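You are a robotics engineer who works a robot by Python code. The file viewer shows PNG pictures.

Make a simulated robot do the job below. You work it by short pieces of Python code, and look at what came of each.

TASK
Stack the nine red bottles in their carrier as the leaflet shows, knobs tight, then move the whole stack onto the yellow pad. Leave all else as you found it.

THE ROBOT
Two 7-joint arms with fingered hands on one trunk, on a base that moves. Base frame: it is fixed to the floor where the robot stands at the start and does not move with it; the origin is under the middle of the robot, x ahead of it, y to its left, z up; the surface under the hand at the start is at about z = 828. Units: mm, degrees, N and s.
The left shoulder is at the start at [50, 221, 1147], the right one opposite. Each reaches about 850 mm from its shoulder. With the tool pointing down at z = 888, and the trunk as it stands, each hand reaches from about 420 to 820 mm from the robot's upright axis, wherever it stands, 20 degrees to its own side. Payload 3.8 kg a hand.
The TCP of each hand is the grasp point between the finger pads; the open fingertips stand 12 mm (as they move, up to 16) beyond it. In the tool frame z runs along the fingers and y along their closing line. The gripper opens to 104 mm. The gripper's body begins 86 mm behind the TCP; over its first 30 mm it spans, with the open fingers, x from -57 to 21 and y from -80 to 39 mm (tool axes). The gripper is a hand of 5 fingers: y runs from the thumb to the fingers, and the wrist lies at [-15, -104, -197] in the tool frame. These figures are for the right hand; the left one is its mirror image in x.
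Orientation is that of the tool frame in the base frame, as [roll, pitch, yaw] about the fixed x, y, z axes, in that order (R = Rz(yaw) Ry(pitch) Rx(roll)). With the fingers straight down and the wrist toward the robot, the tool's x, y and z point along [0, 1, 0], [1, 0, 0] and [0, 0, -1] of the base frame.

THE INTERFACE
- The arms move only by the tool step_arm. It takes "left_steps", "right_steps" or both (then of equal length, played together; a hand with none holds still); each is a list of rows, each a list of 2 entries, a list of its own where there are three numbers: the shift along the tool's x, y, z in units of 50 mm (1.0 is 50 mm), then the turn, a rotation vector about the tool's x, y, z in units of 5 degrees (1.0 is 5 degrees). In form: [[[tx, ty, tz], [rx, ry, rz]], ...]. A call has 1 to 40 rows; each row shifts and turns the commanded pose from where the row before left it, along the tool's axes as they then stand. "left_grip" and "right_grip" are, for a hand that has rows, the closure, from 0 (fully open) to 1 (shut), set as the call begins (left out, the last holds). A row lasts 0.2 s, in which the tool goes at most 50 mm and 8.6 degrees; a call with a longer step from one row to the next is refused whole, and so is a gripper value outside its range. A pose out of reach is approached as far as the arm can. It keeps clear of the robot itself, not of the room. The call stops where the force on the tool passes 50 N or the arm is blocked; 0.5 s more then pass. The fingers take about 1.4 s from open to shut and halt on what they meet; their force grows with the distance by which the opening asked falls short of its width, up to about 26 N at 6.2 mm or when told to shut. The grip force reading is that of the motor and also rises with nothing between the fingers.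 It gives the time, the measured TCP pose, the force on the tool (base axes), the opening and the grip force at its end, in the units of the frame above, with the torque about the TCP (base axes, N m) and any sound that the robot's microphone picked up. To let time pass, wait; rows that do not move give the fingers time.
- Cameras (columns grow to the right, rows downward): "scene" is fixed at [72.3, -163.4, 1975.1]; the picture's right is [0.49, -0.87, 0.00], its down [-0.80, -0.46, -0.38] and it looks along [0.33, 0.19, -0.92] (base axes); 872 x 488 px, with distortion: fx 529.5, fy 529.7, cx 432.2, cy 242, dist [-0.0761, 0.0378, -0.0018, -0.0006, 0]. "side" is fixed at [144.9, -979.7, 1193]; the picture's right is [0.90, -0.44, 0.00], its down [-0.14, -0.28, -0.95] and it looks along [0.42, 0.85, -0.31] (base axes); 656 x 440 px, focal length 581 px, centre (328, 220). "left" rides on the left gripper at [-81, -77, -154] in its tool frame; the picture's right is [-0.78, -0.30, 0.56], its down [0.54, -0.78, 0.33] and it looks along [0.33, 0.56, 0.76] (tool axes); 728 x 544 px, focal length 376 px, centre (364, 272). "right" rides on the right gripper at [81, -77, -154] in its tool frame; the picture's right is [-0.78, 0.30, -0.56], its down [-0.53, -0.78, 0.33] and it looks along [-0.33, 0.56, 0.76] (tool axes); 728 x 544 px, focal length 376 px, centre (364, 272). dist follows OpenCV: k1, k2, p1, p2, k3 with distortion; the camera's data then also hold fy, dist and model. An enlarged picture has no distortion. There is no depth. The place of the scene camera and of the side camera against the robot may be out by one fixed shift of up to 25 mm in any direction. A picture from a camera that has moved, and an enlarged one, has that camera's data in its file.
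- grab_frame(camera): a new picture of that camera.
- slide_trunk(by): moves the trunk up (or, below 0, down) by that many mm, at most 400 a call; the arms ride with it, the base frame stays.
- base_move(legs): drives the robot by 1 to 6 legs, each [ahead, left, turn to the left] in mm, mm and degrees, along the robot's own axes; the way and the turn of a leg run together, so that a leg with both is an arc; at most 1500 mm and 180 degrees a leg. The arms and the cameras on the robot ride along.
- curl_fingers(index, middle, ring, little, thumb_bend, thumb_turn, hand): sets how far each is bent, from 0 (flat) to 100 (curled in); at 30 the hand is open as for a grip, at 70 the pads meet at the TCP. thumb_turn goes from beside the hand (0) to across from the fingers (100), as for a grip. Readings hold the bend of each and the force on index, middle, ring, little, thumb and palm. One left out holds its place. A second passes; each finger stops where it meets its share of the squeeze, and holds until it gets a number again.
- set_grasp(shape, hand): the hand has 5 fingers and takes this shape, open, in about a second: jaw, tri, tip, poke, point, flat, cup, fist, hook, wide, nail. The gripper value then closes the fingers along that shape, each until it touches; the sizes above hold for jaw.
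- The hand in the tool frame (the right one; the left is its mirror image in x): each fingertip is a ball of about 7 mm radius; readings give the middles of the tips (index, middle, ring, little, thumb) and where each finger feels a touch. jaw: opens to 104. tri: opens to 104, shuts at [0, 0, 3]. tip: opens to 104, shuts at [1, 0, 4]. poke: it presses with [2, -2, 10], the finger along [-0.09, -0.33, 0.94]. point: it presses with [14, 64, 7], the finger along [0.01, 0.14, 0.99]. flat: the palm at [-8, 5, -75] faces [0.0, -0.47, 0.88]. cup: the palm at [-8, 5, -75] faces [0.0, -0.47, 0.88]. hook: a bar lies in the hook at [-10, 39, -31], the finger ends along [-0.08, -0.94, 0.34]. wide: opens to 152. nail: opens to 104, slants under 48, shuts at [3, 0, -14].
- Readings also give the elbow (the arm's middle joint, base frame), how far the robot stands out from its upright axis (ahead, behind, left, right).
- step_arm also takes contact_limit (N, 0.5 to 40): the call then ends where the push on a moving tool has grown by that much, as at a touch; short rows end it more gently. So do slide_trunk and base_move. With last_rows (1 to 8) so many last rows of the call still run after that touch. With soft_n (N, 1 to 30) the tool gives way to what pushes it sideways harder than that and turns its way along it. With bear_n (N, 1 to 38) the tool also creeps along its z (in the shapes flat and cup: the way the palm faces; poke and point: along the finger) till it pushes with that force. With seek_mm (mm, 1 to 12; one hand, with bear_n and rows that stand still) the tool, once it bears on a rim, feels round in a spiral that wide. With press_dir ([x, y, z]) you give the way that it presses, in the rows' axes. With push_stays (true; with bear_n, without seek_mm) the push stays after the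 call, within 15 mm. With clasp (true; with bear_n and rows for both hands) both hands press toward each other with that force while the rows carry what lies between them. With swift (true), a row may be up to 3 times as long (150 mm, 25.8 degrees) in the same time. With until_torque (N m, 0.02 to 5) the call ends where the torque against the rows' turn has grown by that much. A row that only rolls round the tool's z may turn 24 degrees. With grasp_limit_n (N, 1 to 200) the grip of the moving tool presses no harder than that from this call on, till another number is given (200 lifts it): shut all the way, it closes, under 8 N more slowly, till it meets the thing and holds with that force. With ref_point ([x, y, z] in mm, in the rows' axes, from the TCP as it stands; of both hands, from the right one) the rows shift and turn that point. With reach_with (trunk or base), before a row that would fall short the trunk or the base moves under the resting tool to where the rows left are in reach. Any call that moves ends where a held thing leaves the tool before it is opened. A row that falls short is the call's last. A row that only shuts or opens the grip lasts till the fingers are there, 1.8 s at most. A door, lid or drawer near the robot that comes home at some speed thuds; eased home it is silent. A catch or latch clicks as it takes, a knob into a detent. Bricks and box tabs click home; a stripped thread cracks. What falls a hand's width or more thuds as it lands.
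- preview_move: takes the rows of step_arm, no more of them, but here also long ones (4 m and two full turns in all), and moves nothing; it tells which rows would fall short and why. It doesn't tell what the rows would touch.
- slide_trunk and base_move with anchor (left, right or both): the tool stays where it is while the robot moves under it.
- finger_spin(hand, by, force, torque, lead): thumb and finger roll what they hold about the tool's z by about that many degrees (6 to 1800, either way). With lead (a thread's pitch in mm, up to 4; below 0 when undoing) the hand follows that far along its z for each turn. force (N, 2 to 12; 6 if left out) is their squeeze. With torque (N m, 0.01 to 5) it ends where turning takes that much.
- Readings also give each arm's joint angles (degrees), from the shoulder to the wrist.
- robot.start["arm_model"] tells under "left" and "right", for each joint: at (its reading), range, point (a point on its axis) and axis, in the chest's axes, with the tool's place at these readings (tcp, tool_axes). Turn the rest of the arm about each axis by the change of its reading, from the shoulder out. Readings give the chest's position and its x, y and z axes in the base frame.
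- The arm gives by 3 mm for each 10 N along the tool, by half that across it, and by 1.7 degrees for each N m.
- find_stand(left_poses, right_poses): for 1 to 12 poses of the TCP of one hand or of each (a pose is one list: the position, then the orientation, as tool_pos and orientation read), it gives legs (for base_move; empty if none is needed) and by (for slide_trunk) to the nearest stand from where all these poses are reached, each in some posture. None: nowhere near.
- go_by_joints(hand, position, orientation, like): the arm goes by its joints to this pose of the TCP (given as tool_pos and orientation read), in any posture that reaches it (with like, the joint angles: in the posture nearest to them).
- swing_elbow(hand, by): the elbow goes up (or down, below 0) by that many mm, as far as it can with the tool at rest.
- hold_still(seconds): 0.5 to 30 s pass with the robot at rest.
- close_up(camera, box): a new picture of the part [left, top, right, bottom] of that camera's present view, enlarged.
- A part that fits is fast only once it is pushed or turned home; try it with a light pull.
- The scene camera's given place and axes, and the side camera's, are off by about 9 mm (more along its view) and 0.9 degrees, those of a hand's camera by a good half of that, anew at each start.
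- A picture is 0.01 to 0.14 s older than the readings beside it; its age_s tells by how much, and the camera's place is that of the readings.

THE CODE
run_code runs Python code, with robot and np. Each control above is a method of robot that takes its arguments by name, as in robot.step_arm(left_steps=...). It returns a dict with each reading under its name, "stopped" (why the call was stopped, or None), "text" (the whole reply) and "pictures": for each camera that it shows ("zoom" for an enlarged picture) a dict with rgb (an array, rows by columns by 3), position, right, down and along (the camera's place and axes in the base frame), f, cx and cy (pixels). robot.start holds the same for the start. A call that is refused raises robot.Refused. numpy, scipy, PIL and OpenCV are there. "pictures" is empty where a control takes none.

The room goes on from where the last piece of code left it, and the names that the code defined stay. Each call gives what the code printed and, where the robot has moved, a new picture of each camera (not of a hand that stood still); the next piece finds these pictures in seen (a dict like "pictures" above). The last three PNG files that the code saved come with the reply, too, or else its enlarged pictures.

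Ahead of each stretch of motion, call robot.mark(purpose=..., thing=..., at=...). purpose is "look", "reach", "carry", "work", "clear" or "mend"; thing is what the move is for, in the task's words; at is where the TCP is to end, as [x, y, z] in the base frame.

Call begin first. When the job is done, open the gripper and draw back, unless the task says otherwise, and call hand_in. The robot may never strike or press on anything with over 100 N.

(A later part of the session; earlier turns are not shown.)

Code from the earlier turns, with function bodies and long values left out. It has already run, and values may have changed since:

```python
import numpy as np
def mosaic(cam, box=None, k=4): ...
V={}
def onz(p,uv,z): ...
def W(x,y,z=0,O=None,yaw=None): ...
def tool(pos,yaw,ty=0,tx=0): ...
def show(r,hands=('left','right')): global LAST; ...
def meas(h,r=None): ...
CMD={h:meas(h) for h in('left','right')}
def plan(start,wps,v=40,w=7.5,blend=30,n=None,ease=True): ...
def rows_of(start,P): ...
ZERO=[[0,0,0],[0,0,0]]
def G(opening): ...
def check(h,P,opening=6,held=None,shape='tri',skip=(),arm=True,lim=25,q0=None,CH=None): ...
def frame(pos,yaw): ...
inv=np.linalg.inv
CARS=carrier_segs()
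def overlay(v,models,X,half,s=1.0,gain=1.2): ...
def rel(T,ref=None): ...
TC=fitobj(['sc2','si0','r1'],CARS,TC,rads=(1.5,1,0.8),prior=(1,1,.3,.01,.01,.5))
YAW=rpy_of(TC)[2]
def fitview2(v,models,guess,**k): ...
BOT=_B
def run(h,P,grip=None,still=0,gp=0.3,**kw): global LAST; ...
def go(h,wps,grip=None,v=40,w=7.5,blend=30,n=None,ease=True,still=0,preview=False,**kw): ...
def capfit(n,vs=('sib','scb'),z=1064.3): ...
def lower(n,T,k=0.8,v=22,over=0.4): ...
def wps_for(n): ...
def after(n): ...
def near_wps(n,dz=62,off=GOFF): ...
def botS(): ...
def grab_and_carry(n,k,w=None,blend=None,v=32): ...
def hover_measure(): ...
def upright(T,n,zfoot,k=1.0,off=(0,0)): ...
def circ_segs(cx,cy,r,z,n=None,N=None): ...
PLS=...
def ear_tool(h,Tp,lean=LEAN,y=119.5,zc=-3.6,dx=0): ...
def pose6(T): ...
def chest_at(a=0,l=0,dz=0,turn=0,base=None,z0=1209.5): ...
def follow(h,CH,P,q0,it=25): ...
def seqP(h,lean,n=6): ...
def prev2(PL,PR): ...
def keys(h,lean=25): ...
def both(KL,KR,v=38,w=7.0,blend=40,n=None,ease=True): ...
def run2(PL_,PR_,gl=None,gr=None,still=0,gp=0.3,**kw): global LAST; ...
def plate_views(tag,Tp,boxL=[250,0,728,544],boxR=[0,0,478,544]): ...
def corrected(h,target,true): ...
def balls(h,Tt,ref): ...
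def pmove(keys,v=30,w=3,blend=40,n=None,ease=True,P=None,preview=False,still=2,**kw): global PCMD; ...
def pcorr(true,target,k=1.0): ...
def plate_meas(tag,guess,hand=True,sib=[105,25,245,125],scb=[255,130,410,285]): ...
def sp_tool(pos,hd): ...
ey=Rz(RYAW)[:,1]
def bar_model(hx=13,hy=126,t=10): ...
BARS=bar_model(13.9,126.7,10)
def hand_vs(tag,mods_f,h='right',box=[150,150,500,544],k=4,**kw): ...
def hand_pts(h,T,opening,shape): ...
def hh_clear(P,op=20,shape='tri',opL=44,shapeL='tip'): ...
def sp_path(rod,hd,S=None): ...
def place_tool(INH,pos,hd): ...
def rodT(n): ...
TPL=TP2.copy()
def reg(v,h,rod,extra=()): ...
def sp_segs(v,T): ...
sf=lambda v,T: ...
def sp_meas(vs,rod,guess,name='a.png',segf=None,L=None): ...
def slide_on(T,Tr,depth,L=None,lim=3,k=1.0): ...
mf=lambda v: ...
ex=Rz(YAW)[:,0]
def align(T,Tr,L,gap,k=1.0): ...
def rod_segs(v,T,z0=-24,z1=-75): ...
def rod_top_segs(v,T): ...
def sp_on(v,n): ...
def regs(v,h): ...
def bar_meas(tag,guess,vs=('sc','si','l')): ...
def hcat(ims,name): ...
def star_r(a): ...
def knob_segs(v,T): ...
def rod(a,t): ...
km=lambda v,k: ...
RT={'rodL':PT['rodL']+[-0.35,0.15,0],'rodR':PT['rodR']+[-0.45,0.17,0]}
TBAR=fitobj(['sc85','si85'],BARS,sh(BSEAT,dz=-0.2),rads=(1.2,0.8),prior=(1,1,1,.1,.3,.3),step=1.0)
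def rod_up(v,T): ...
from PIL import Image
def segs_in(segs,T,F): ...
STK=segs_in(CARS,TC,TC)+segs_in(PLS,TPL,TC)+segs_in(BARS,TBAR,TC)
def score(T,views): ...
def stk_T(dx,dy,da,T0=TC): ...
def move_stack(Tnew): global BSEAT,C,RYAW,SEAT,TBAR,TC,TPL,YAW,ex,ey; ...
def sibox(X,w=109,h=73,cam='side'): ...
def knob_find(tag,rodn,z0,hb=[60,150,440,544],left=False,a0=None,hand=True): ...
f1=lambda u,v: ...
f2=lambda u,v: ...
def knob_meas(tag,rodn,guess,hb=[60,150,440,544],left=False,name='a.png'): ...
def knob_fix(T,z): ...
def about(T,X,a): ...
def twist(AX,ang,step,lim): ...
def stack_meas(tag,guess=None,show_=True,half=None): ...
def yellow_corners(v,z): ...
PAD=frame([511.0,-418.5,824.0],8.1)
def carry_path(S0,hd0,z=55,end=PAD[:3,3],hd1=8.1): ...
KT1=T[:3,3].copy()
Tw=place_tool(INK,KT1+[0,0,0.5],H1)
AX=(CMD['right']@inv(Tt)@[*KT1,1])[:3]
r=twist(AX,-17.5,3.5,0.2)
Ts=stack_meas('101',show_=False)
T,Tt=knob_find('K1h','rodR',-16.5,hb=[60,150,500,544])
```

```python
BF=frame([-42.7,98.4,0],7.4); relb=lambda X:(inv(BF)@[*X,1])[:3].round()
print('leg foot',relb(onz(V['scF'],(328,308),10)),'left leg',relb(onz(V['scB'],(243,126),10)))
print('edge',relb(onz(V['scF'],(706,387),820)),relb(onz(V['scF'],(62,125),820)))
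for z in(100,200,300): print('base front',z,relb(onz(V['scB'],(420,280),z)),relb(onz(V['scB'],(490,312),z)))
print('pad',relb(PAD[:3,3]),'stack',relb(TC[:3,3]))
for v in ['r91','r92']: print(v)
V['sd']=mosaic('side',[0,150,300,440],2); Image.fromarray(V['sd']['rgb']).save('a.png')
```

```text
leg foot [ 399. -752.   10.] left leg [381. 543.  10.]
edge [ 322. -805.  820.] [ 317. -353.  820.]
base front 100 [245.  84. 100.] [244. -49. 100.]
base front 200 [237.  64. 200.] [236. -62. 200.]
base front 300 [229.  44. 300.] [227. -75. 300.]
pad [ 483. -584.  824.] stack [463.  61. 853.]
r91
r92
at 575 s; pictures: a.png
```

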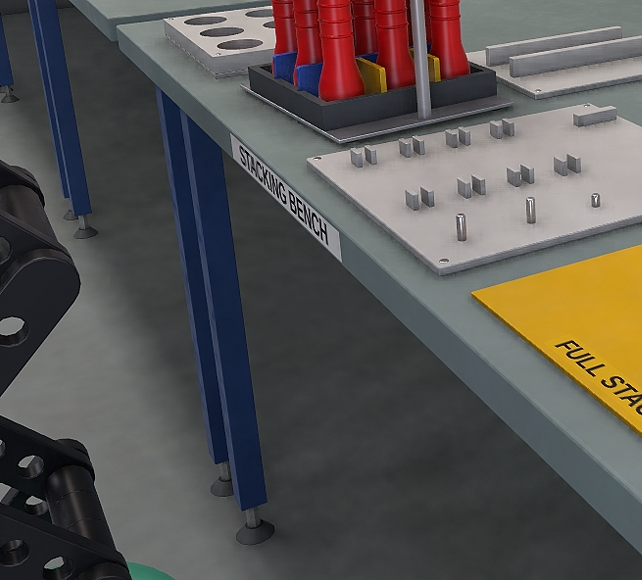

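```python
CMD['right']=meas('right'); S0=CMD['right'].copy()
u1=S0.copy(); u1[2,3]+=30
u2=tool(W(0,-70,1152),-25,0,-1)
P=plan(S0,[u1,u2],v=35,w=7,blend=14)
check('right',P,50,shape='tip')
GB=tool(np.r_[TBAR[:2,3],1078.3]+1.0*ex,YAW,0,-1)
HB=GB.copy(); HB[2,3]=1112
pv=robot.preview_move(right_steps=rows_of(S0,P+[tool(W(0,-15,1135),YAW-5),HB,GB]))['text'].split('\n')[0]; print(pv)
if pv.startswith('every row'):
    robot.mark(purpose='clear',thing='first knob',at=u2[:3,3].round(1).tolist())
    r=run('right',[],grip=G(52),still=1)
    print(r['right_fingertips'],r.get('right_touch'))
    r=run('right',P)
    robot.mark(purpose='reach',thing='the stack, by its bar',at=GB[:3,3].round(1).tolist())
    r=show(robot.set_grasp(shape='tri',hand='right'),('right',))
    Ts=stack_meas('102',show_=True); move_stack(Ts)
    T,_=knob_find('K2z','rodL',-16.5,hand=False)
```

```text
check right rows 6 joint margin 13 q_end [ 134.   16. -106.  100.  -90.   94.  -70.] [((1.4, 0.0), ('thumb', 'k1')), ((9.5, 0.0), ('fingers', 'k1')), ((20.3, 0.0), ('thumb', 'rodRup')), ((24.4, 0.0), ('thumb', 'barR'))]
every row is in reach
 t 576.3 right [438.2, 107.8, 1111.4] meas-cmd [-0.3 -0.3  0.2] F [-0.3, 0.8, 0.5] M [0.0, 0.01, 0.02] gap 53.1 ff [0.1, 0.1, 0.1, 0.0, 0.0, 0.0] q [126, 16, -107, 97, -91, 104, -52] []
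[[-0.2, 32.9, 3.4], [-9.3, -3.8, -48.0], [-24.9, -6.3, -57.0], [-37.1, -7.7, -62.8], [-0.7, -34.4, 2.9]] None
 t 577.9 right [423.5, 151.1, 1153.0] meas-cmd [-0.51  1.32  1.  ] F [0.1, -0.2, -0.8] M [-0.03, -0.02, -0.01] gap 52.7 ff [0.1, 0.1, 0.1, 0.1, 0.0, 0.1] q [135, 15, -107, 99, -88, 93, -70] []
t 578.8 stopped: None
  right [423.6, 150.9, 1152.9] [179.4, -0.1, 64.1] F [-0.2, -0.3, 0.5] M [0.0, -0.01, 0.0] gap 95.2 gf 0.0 ff [0.0, 0.0, 0.0, 0.1, 0.0, 0.1] q [134.8, 15.3, -107.3, 99.0, -88.0, 93.2, -70.1]
  fit ['sc102 n=1409 med=0.19', 'si102 n=1797 med=0.18'] d [-0.   -0.01  0.18  0.02 -0.03 -0.  ]
stack vs model [-0.   -0.01  0.18  0.01 -0.03 -0.  ] [408.36 218.   853.49]
stack now [408.36 218.   853.31] yaw 12.91 {'rodL': array([ 381.94,  327.59, 1106.27]), 'rodR': array([ 433.34,  107.54, 1106.25])}
  fit ['siK2z n=98 med=0.15'] d [ 0.65 -0.04  0.21 -0.15 -0.12 -2.09]
bottom [  0.66  -0.26 -16.29] gap to bar 0.14 angles [-0.18 -0.06  7.91] tool None
at 591 s; pictures: scene, right, side, b.png, a.png
```

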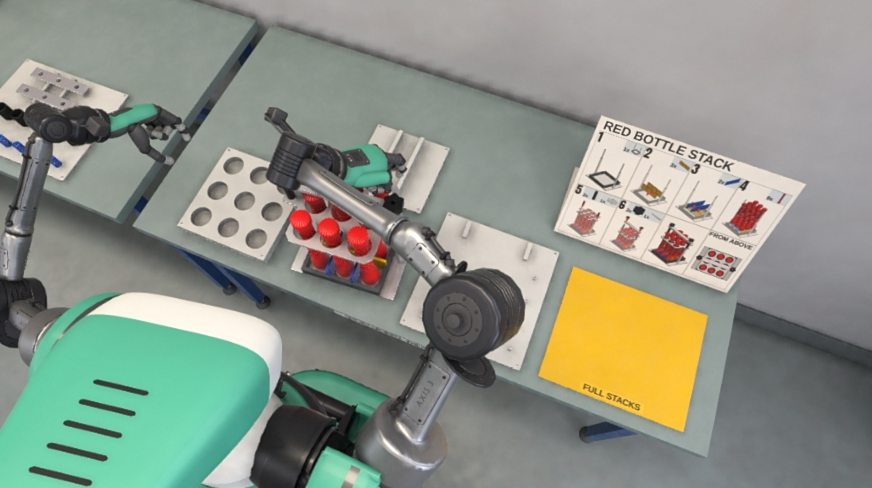

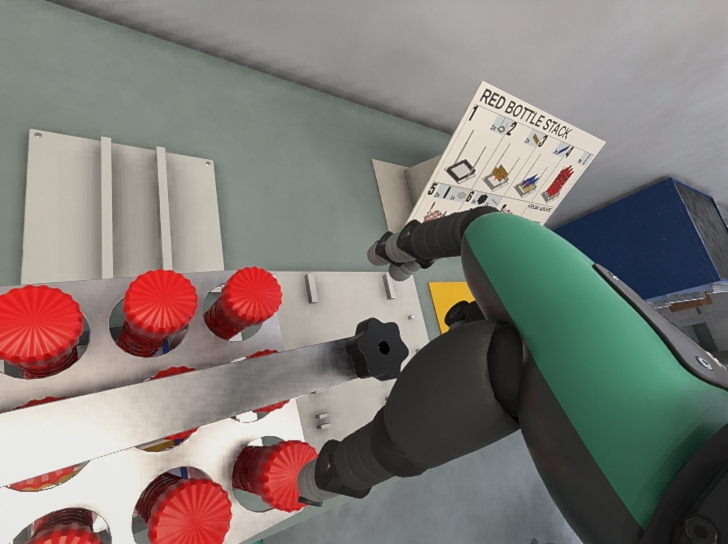

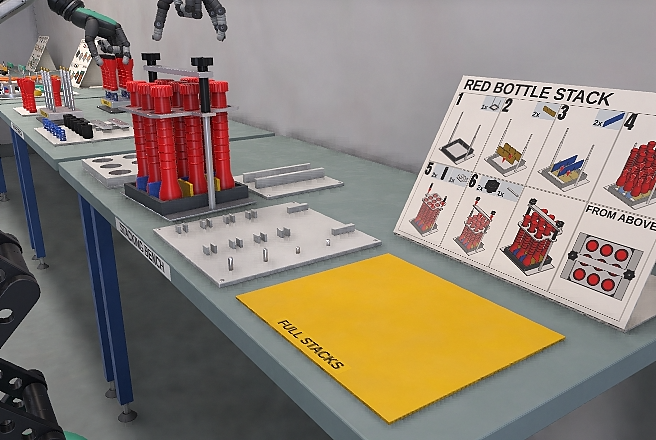

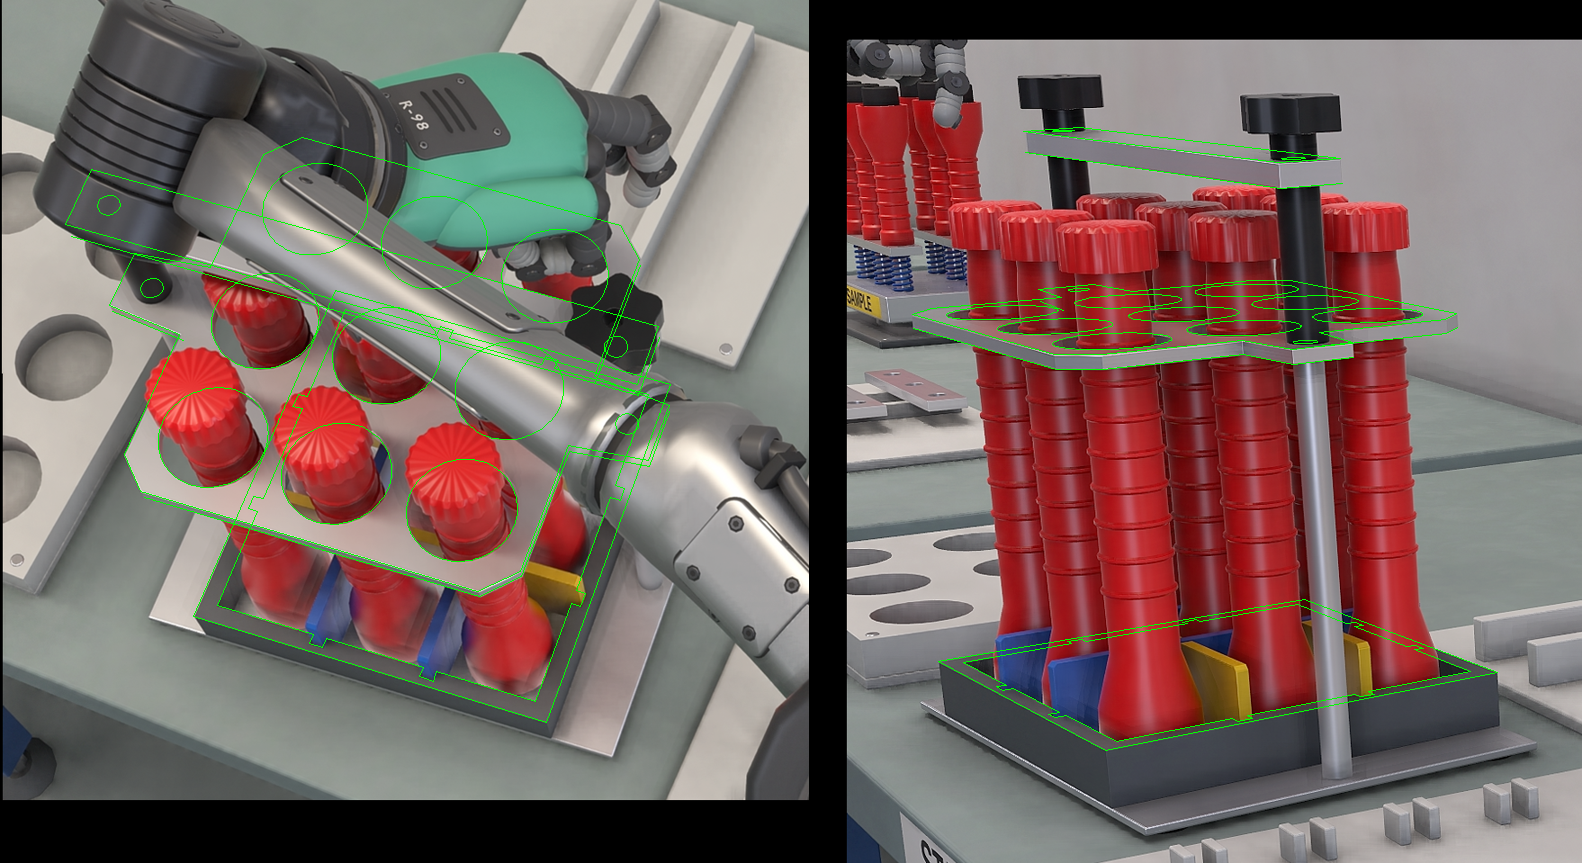

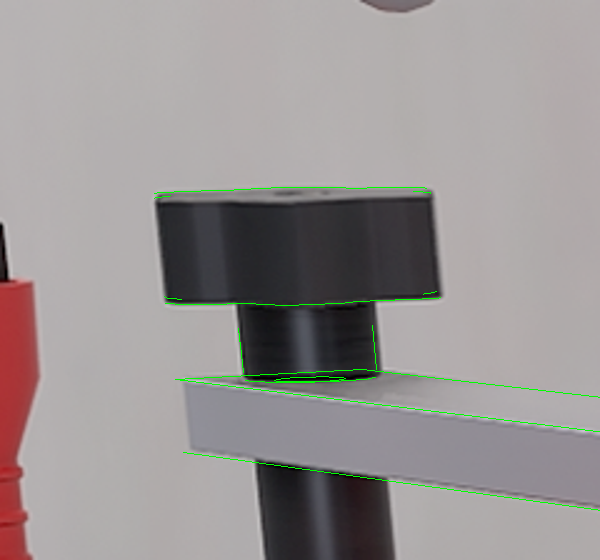

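```python
BOT['k1']=(RT['rodR'][:2].copy(),1101,1115,20.6); BOT['k2']=(RT['rodL'][:2].copy(),1101,1115,20.6)
S0=CMD['right'].copy()
HB=GB.copy(); HB[2,3]=1106
P=plan(S0,[tool(W(0,-8,1135),YAW-3,0,-1),HB],v=25,w=6.5,blend=15)
check('right',P+[GB],42,shape='tri')
r=run('right',P,grip=G(42))
print(r['right_fingertips'])
V['r103']=mosaic('right',[0,150,520,544],3)
Tt=fitview2('r103',[(PLS,TPL),(BARS*2,TBAR),(CARS,TC)],CMD['right']); print('tool vs grasp',rel(Tt,GB),Tt[:3,3]-CMD['right'][:3,3])
tips=lambda Tt,F:(np.c_[np.array(LAST['right_fingertips'])[[0,1,4]],[1,1,1]]@(inv(F)@Tt).T)[:,:3]
print(tips(Tt,TBAR))
overlay('r103',[(PLS,TPL),(BARS,TBAR)],TBAR[:3,3],(500,400),s=1.0).save('a.png')
```

```text
check right rows 9 joint margin 23 q_end [ 120.   18. -103.  107. -107.   74.  -92.] [((5.9, 8.0), ('fingers', 'cMM')), ((6.5, 8.0), ('thumb', 'cMM')), ((9.1, 8.0), ('fingers', 'cFM')), ((9.5, 8.0), ('thumb', 'cNM'))]
 t 594.9 right [409.5, 218.8, 1106.6] meas-cmd [0.57 0.6  0.6 ] F [0.1, 0.9, 0.1] M [0.01, 0.0, -0.02] gap 42.9 ff [0.0, 0.1, 0.0, 0.0, 0.1, 0.0] q [127, 17, -105, 105, -100, 72, -93] []
[[7.2, 26.8, 4.0], [-9.7, 28.2, 3.5], [-24.9, -6.9, -55.4], [-35.9, -8.6, -60.6], [0.2, -29.9, 3.2]]
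  view r103 vd [ 0.28 -0.24 -0.72 -0.07 -0.23  0.23] n 1201 med 0.18
  view r103 vd [ 0.28 -0.26 -0.69 -0.07 -0.22  0.24] n 1193 med 0.18
tool vs grasp [  1.07   0.78 -28.3   -0.09   0.27   0.7 ] [-0.13  0.93  0.42]
[[ 28.34   7.94  13.12]
 [ 29.51  -8.98  13.55]
 [-28.45   1.68  13.19]]
at 595 s; pictures: scene, right, side, a.png
```

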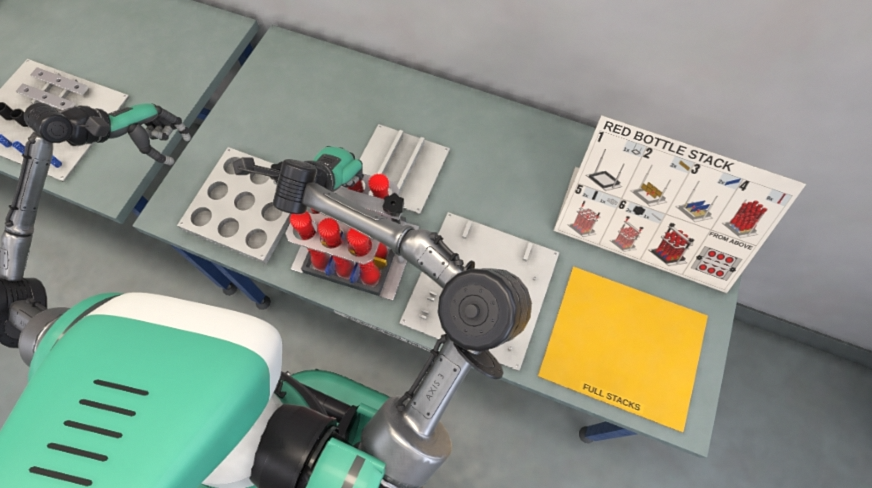

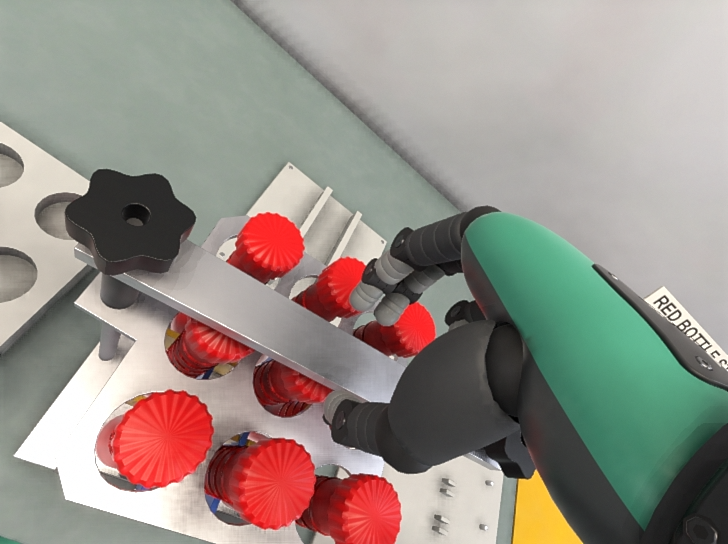

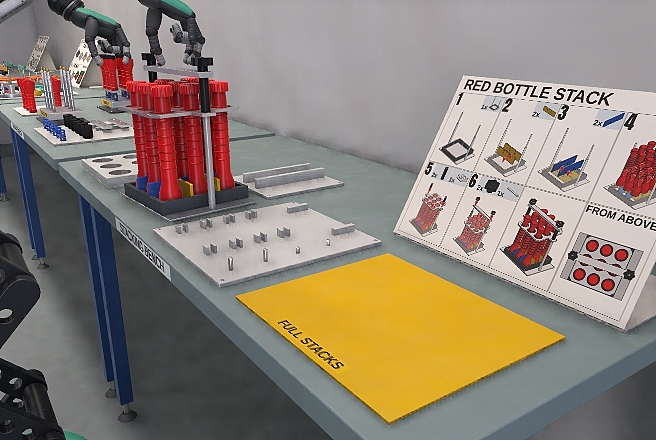

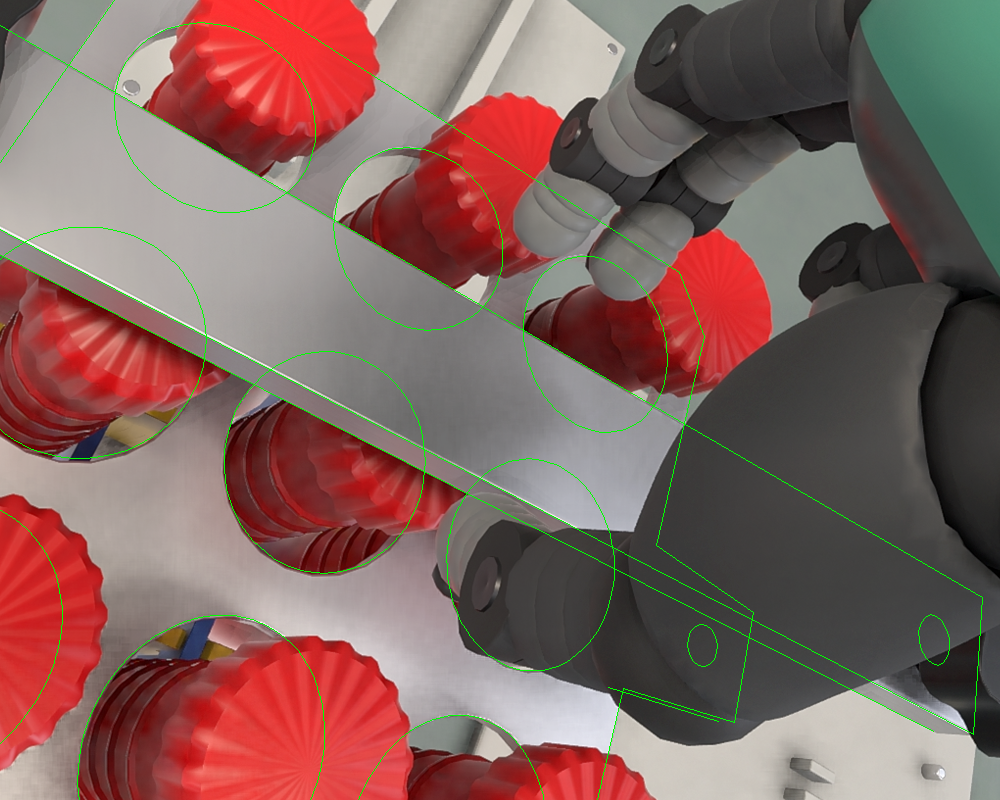

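```python
GB2=GB.copy(); GB2[2,3]=Tt[2,3]-29.0; GB2[:3,3]+=0.5*ex+0.7*ey
Tg=corrected('right',GB2,Tt)
r=go('right',[Tg],n=4,ease=False,contact_limit=3)
V['r104']=mosaic('right',[0,150,520,544],3); V['si104']=mosaic('side',sibox(TBAR[:3,3]),6)
Tt=fitview2('r104',[(PLS,TPL),(BARS*2,TBAR),(CARS,TC)],CMD['right']); print('tool vs grasp',rel(Tt,GB2))
print(tips(Tt,TBAR))
hcat([overlay('r104',[(BARS,TBAR)],TBAR[:3,3],(300,260),s=1.2),overlay('si104',[(BARS,TBAR)],TBAR[:3,3],(220,156),s=2)],'a.png')
```

```text
t 596.4 right [409.0, 218.2, 1077.8] meas-cmd [-0.4   0.13  0.62] F [0.8, -0.3, 0.1] M [0.01, -0.03, -0.01] gap 42.9 ff [0.0, 0.1, 0.0, 0.0, 0.0, 0.0] q [125, 17, -108, 107, -103, 70, -91] []
  view r104 vd [-0.06  0.53 -1.07 -0.06 -0.31  0.25] n 1230 med 0.18
  view r104 vd [-0.21  0.47 -0.75 -0.05 -0.31  0.25] n 1215 med 0.15
tool vs grasp [-0.06 -0.57 -0.54 -0.11 -0.05  0.15]
[[ 27.72   7.76 -15.37]
 [ 29.05  -9.15 -14.85]
 [-29.01   0.96 -15.29]]
at 596 s; pictures: scene, right, side, a.png
```

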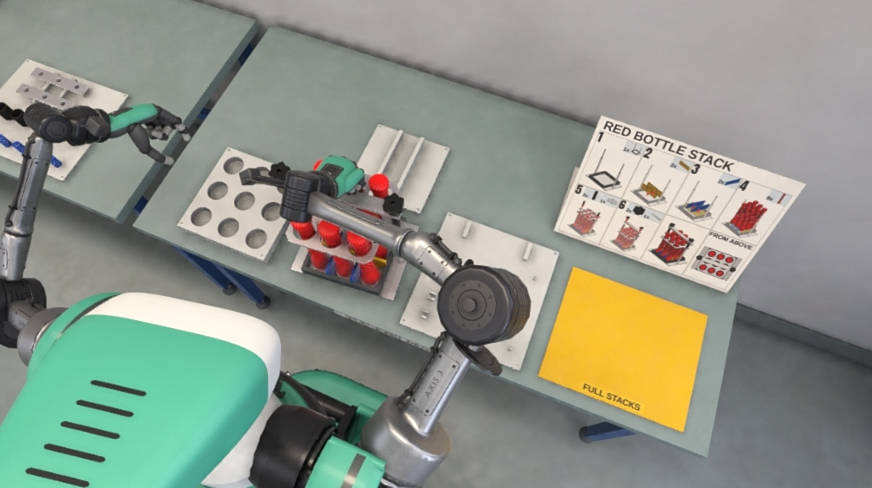

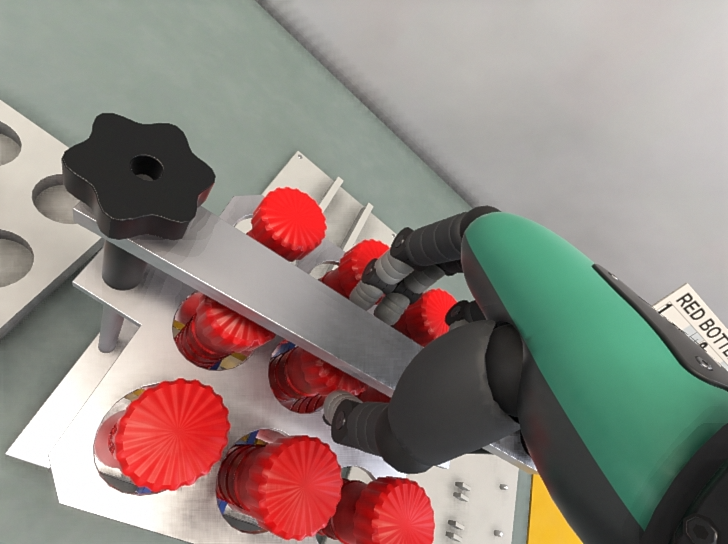

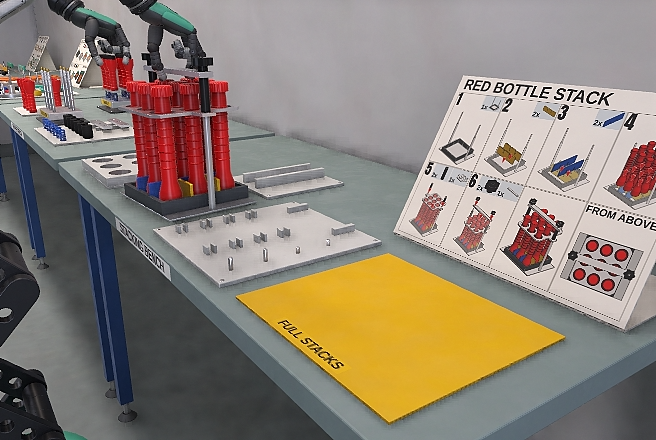

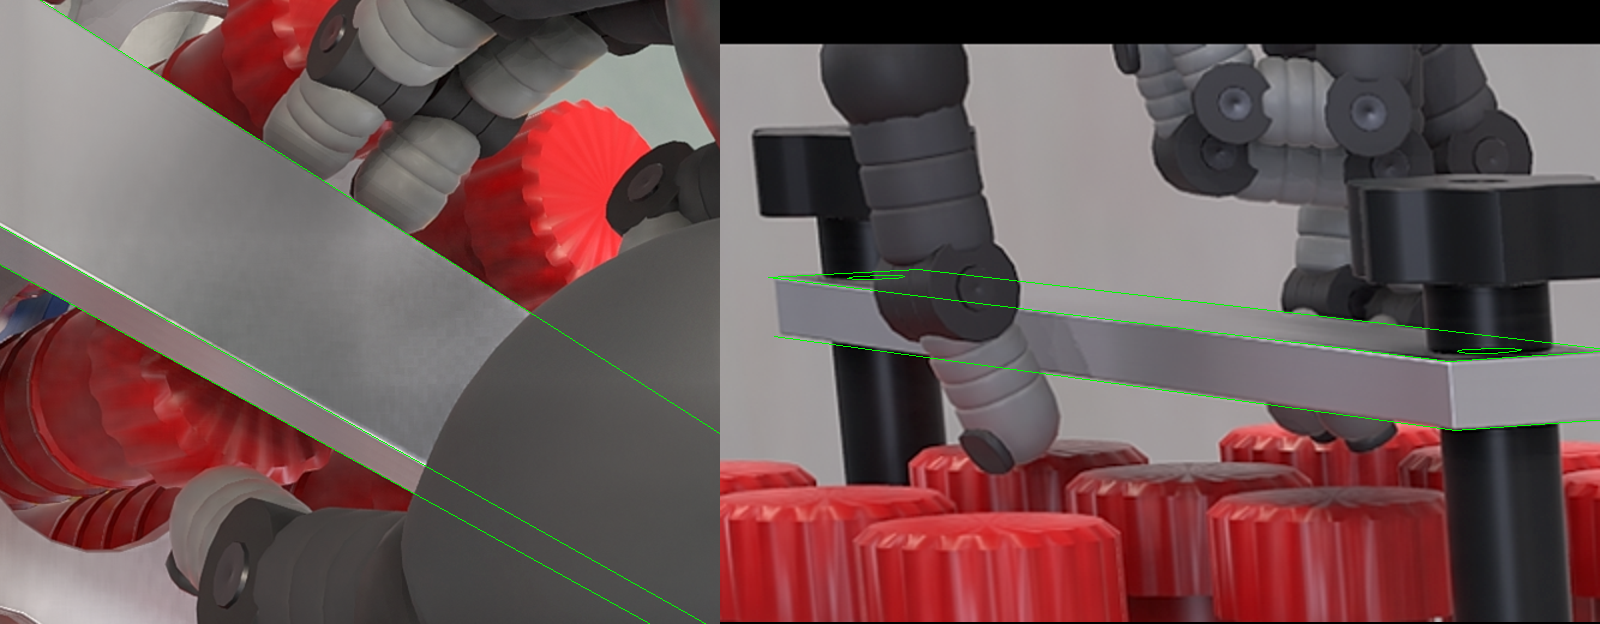

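```python
r=run('right',[],grip=1.0,still=3,grasp_limit_n=200)
print(r['right_fingertips'],r.get('right_touch'))
ff=r['right_finger forces']
if ff[4]>15 and ff[0]+ff[1]>15:
    robot.mark(purpose='carry',thing='the whole stack',at=[511.0,-418.5,1082.0])
    Tg=CMD['right'].copy(); Tg[2,3]+=16
    S0=CMD['right'].copy(); P=plan(S0,[Tg],n=5,ease=False)
    r=robot.step_arm(right_steps=rows_of(S0,P)+[ZERO]*2); show(r,('right',)); CMD['right']=P[-1].copy()
    print(r['right_fingertips'],r.get('right_touch'))
    G_=TC.copy(); G_[2,3]+=8
    Ts=stack_meas('105',guess=G_)
```

```text
t 598.3 right [410.1, 218.6, 1075.8] meas-cmd [ 0.82  0.49 -1.57] F [1.8, 2.7, -0.9] M [0.0, 0.21, -0.16] gap 2.5 ff [0.0, 0.0, 0.0, 0.0, 0.1, 0.0] q [125, 16, -108, 106, -103, 70, -91] []
[[9.6, 10.1, 4.8], [-8.9, 5.8, 5.0], [-24.9, -6.9, -55.4], [-37.0, -8.5, -61.8], [-0.6, -18.2, 4.7]] None
at 599 s; pictures: scene, right, side
```

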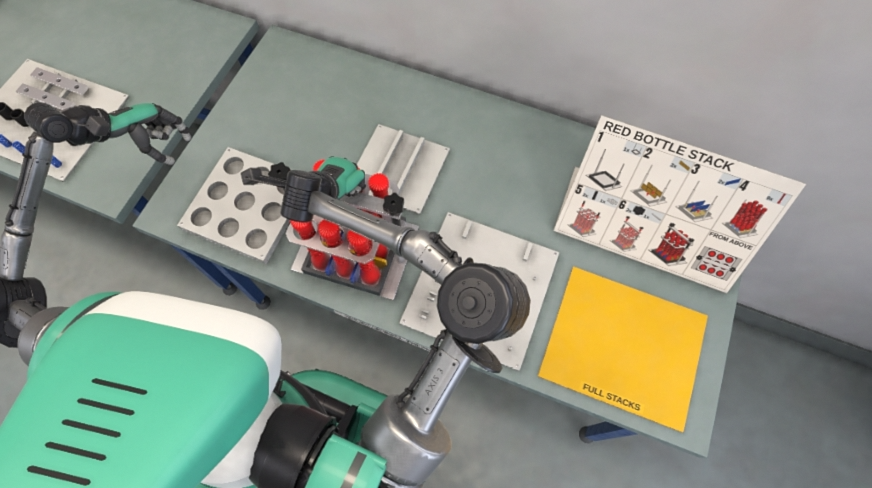

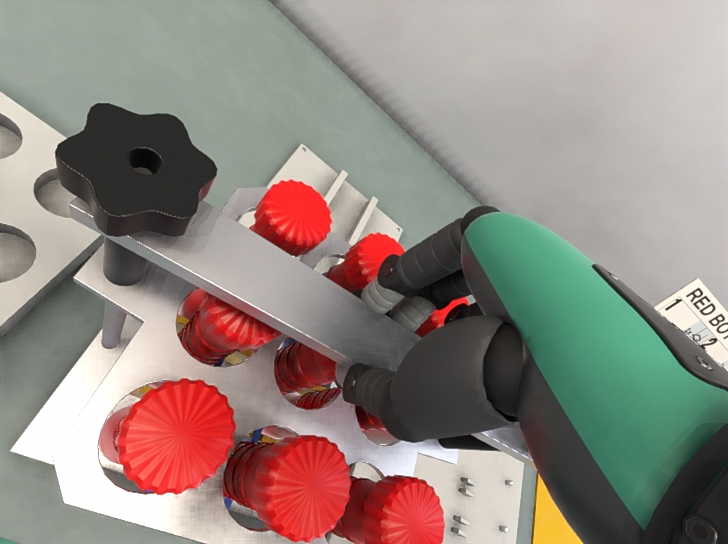

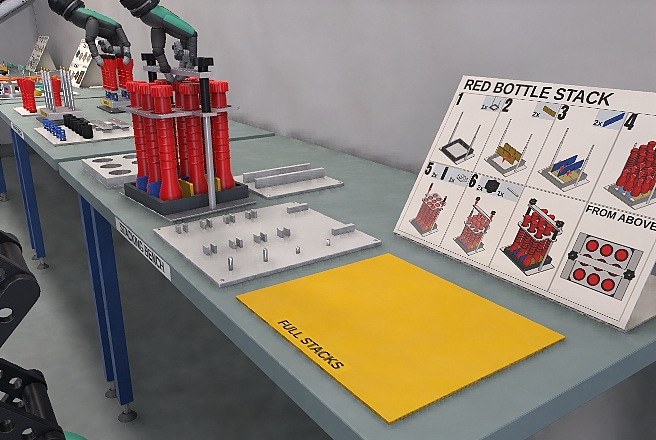

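```python
print(LAST['text'])
V['r106']=mosaic('right',[0,150,520,544],3); V['si106']=mosaic('side',sibox(TBAR[:3,3]),6)
Ts=stack_meas('106',show_=True)
Tt=fitview2('r106',[(STK,Ts),(BARS,Ts@inv(TC)@TBAR)],meas('right')); print('tool vs grasp',rel(Tt,GB2))
print(tips(Tt,Ts@inv(TC)@TBAR))
hcat([overlay('r106',[(BARS,Ts@inv(TC)@TBAR)],TBAR[:3,3],(300,260),s=1.2),overlay('si106',[],TBAR[:3,3],(220,156),s=2.6,gain=1.5)],'a.png')
```

```text
clock: 598.3
left_tool_pos: [330.8, 550.5, 1089.0]
left_orientation: [178.9, 25.2, 97.3]
left_ft_force: [-0.3, 0.4, 0.5]
left_mean force: [-0.08, -0.09, -0.16]
left_torque: [0.03, 0.0, 0.03]
left_finger_gap: 43.1
left_finger_force: 0.0
left_shape: tip
left_bend: [52.0, 93.0, 95.0, 96.0, 53.0, 100.0]
left_finger forces: [0.0, 0.0, 0.0, 0.0, 0.1, 0.0]
left_fingertips: [[-0.2, 29.6, 4.9], [8.8, -4.3, -47.7], [24.7, -7.6, -55.1], [36.4, -7.9, -62.7], [-0.3, -30.1, 3.5]]
left_joint angles: [-7.6, 64.7, 39.4, 111.1, 89.8, -79.8, 16.9]
left_elbow: [-70.0, 592.2, 1097.8]
right_tool_pos: [410.1, 218.6, 1075.8]
right_orientation: [179.5, 0.0, 102.3]
right_ft_force: [1.8, 2.7, -0.9]
right_mean force: [0.19, 0.46, -0.48]
right_torque: [0.0, 0.21, -0.16]
right_finger_gap: 2.5
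right_finger_force: 17.8
right_shape: tri
right_bend: [66.0, 70.0, 95.0, 96.0, 68.0, 100.0]
right_finger forces: [0.0, 0.0, 0.0, 0.0, 0.1, 0.0]
right_fingertips: [[9.6, 10.1, 4.8], [-8.9, 5.8, 5.0], [-24.9, -6.9, -55.4], [-37.0, -8.5, -61.8], [-0.6, -18.2, 4.7]]
right_joint angles: [125.0, 16.4, -107.8, 106.5, -102.9, 70.2, -90.7]
right_elbow: [278.0, -140.8, 1345.7]
right joints allow a turn about the tool's z of: [120.0, -60.0]
trunk travel left (down, up): [-281.0, 176.0]
robot x, y, heading: [-42.6, 98.5, 7.4]
stands out: [511.0, 350.0, 556.0, 341.0]
chest position: [-46.3, 99.1, 1209.9]
chest axes: [[0.9884, 0.1276, -0.0827], [-0.1281, 0.9918, -0.0007], [0.0819, 0.0113, 0.9966]]
  fit ['sc106 n=830 med=0.41', 'si106 n=939 med=0.40'] d [ 0.05 -1.44 -0.5  -0.64  0.06 -0.25]
stack vs model [-0.27 -1.41 -0.5  -0.61  0.2  -0.25] [408.41 216.56 852.81]
  view r106 vd [-0.39  0.66 -2.58  0.03  0.07 -0.02] n 685 med 0.35
  view r106 vd [ 0.33 -0.38 -0.14  0.   -0.01  0.01] n 718 med 0.33
tool vs grasp [ 0.37 -0.12 -1.21  0.66 -5.59 -0.34]
[[ 10.82   9.32 -16.1 ]
 [  6.67  -9.16 -14.71]
 [-17.4   -1.06 -15.2 ]]
at 618 s; pictures: b.png, a.png
```

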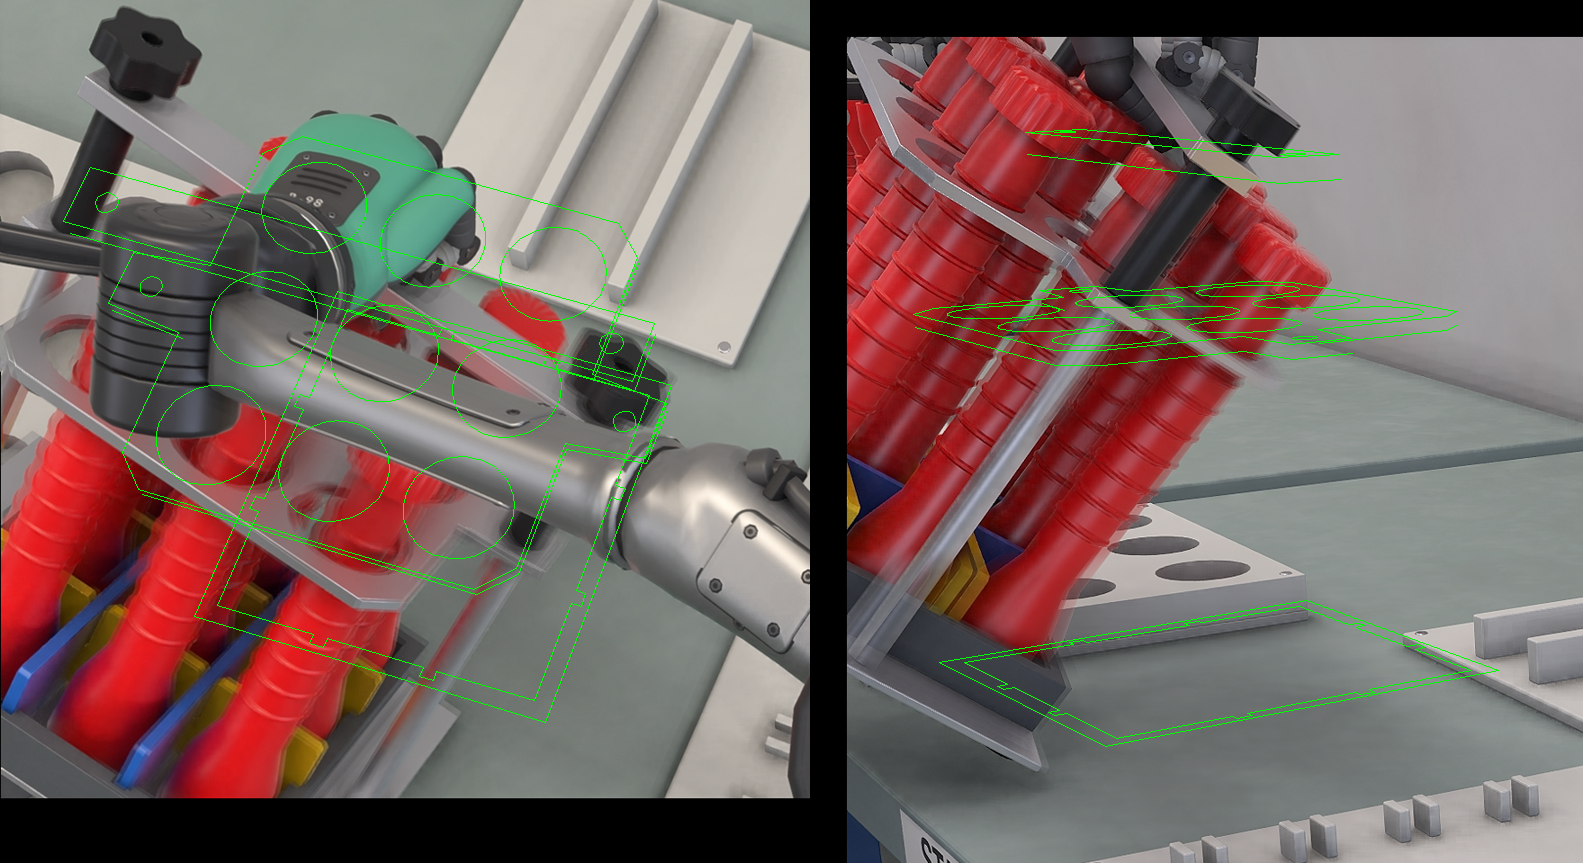

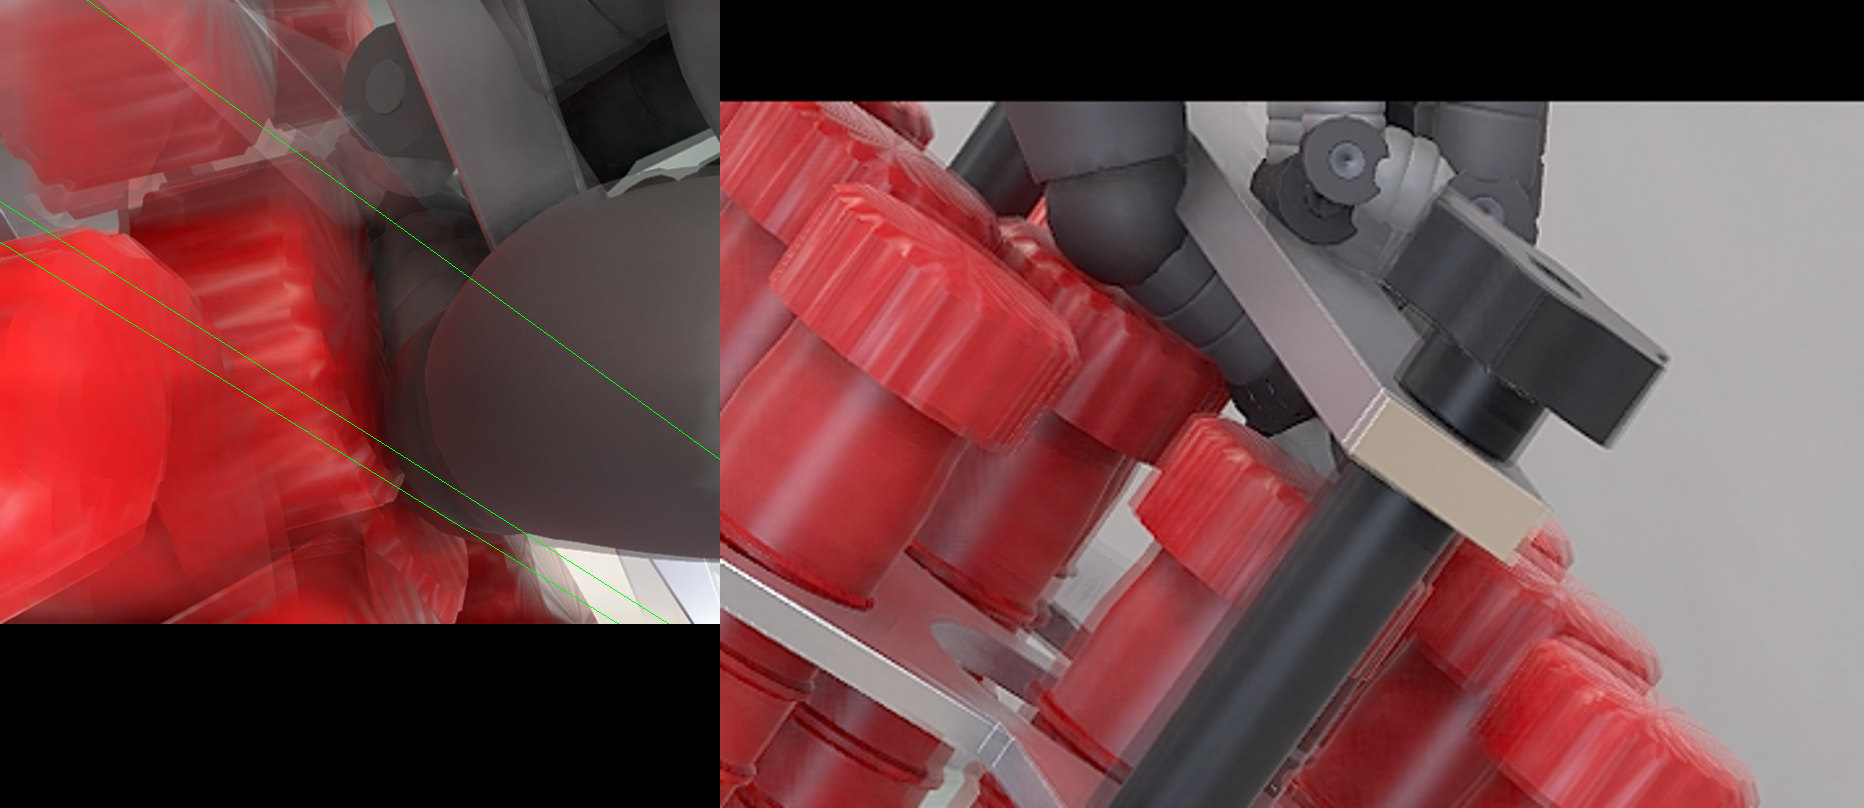

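```python
r=robot.hold_still(seconds=0.5); print(r['text']); LAST=r
ims=[]
for c in ['scene','side','left','right']:
    q=robot.grab_frame(camera=c); ims.append(Image.fromarray(q['pictures'][c]['rgb']))
Wd=Image.new('RGB',(872+728,488+544))
Wd.paste(ims[0],(0,0)); Wd.paste(ims[1],(872,0)); Wd.paste(ims[2],(0,488)); Wd.paste(ims[3],(800,488))
Wd.save('a.png')
```

```text
clock: 621.2
left_tool_pos: [330.9, 550.2, 1088.8]
left_orientation: [178.9, 25.2, 97.3]
left_ft_force: [-0.1, -0.7, -0.9]
left_mean force: [-0.1, -0.03, -0.08]
left_torque: [-0.01, 0.0, 0.0]
left_finger_gap: 43.1
left_finger_force: 0.1
left_shape: tip
left_bend: [52.0, 93.0, 95.0, 96.0, 53.0, 100.0]
left_finger forces: [0.1, 0.0, 0.0, 0.0, 0.1, 0.0]
left_fingertips: [[-0.2, 29.6, 4.9], [8.8, -4.3, -47.7], [24.7, -7.6, -55.1], [36.4, -7.9, -62.7], [-0.3, -30.1, 3.5]]
left_joint angles: [-7.6, 64.7, 39.4, 111.1, 89.8, -79.8, 16.9]
left_elbow: [-70.0, 592.2, 1097.8]
right_tool_pos: [411.5, 218.1, 1070.9]
right_orientation: [176.5, 1.6, 102.8]
right_ft_force: [0.5, 0.5, -18.6]
right_mean force: [0.19, 0.15, -18.17]
right_torque: [-0.41, -1.87, -0.03]
right_finger_gap: 0.0
right_finger_force: 26.4
right_shape: tri
right_bend: [73.0, 78.0, 100.0, 100.0, 82.0, 100.0]
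right_finger forces: [1.0, 0.0, 0.6, 0.1, 7.4, 0.0]
right_fingertips: [[8.2, -5.1, -0.4], [-8.9, -14.1, -7.2], [-25.9, -4.0, -66.9], [-38.2, -4.3, -71.0], [2.2, 17.6, -10.1]]
right_touch: [[11.6, 13.4, -45.7], -, [-24.1, -8.6, -44.8], -, [2.5, -17.0, -52.0]]
right_joint angles: [125.7, 15.5, -109.1, 108.2, -106.6, 70.4, -88.3]
right_elbow: [278.8, -135.9, 1348.7]
trunk travel left (down, up): [-281.0, 176.0]
robot x, y, heading: [-42.7, 98.4, 7.4]
stands out: [503.0, 350.0, 556.0, 341.0]
chest position: [-46.3, 98.9, 1209.9]
chest axes: [[0.9884, 0.1275, -0.0827], [-0.1279, 0.9918, -0.0005], [0.082, 0.0111, 0.9966]]
at 624 s; pictures: scene, right, side, a.png
```

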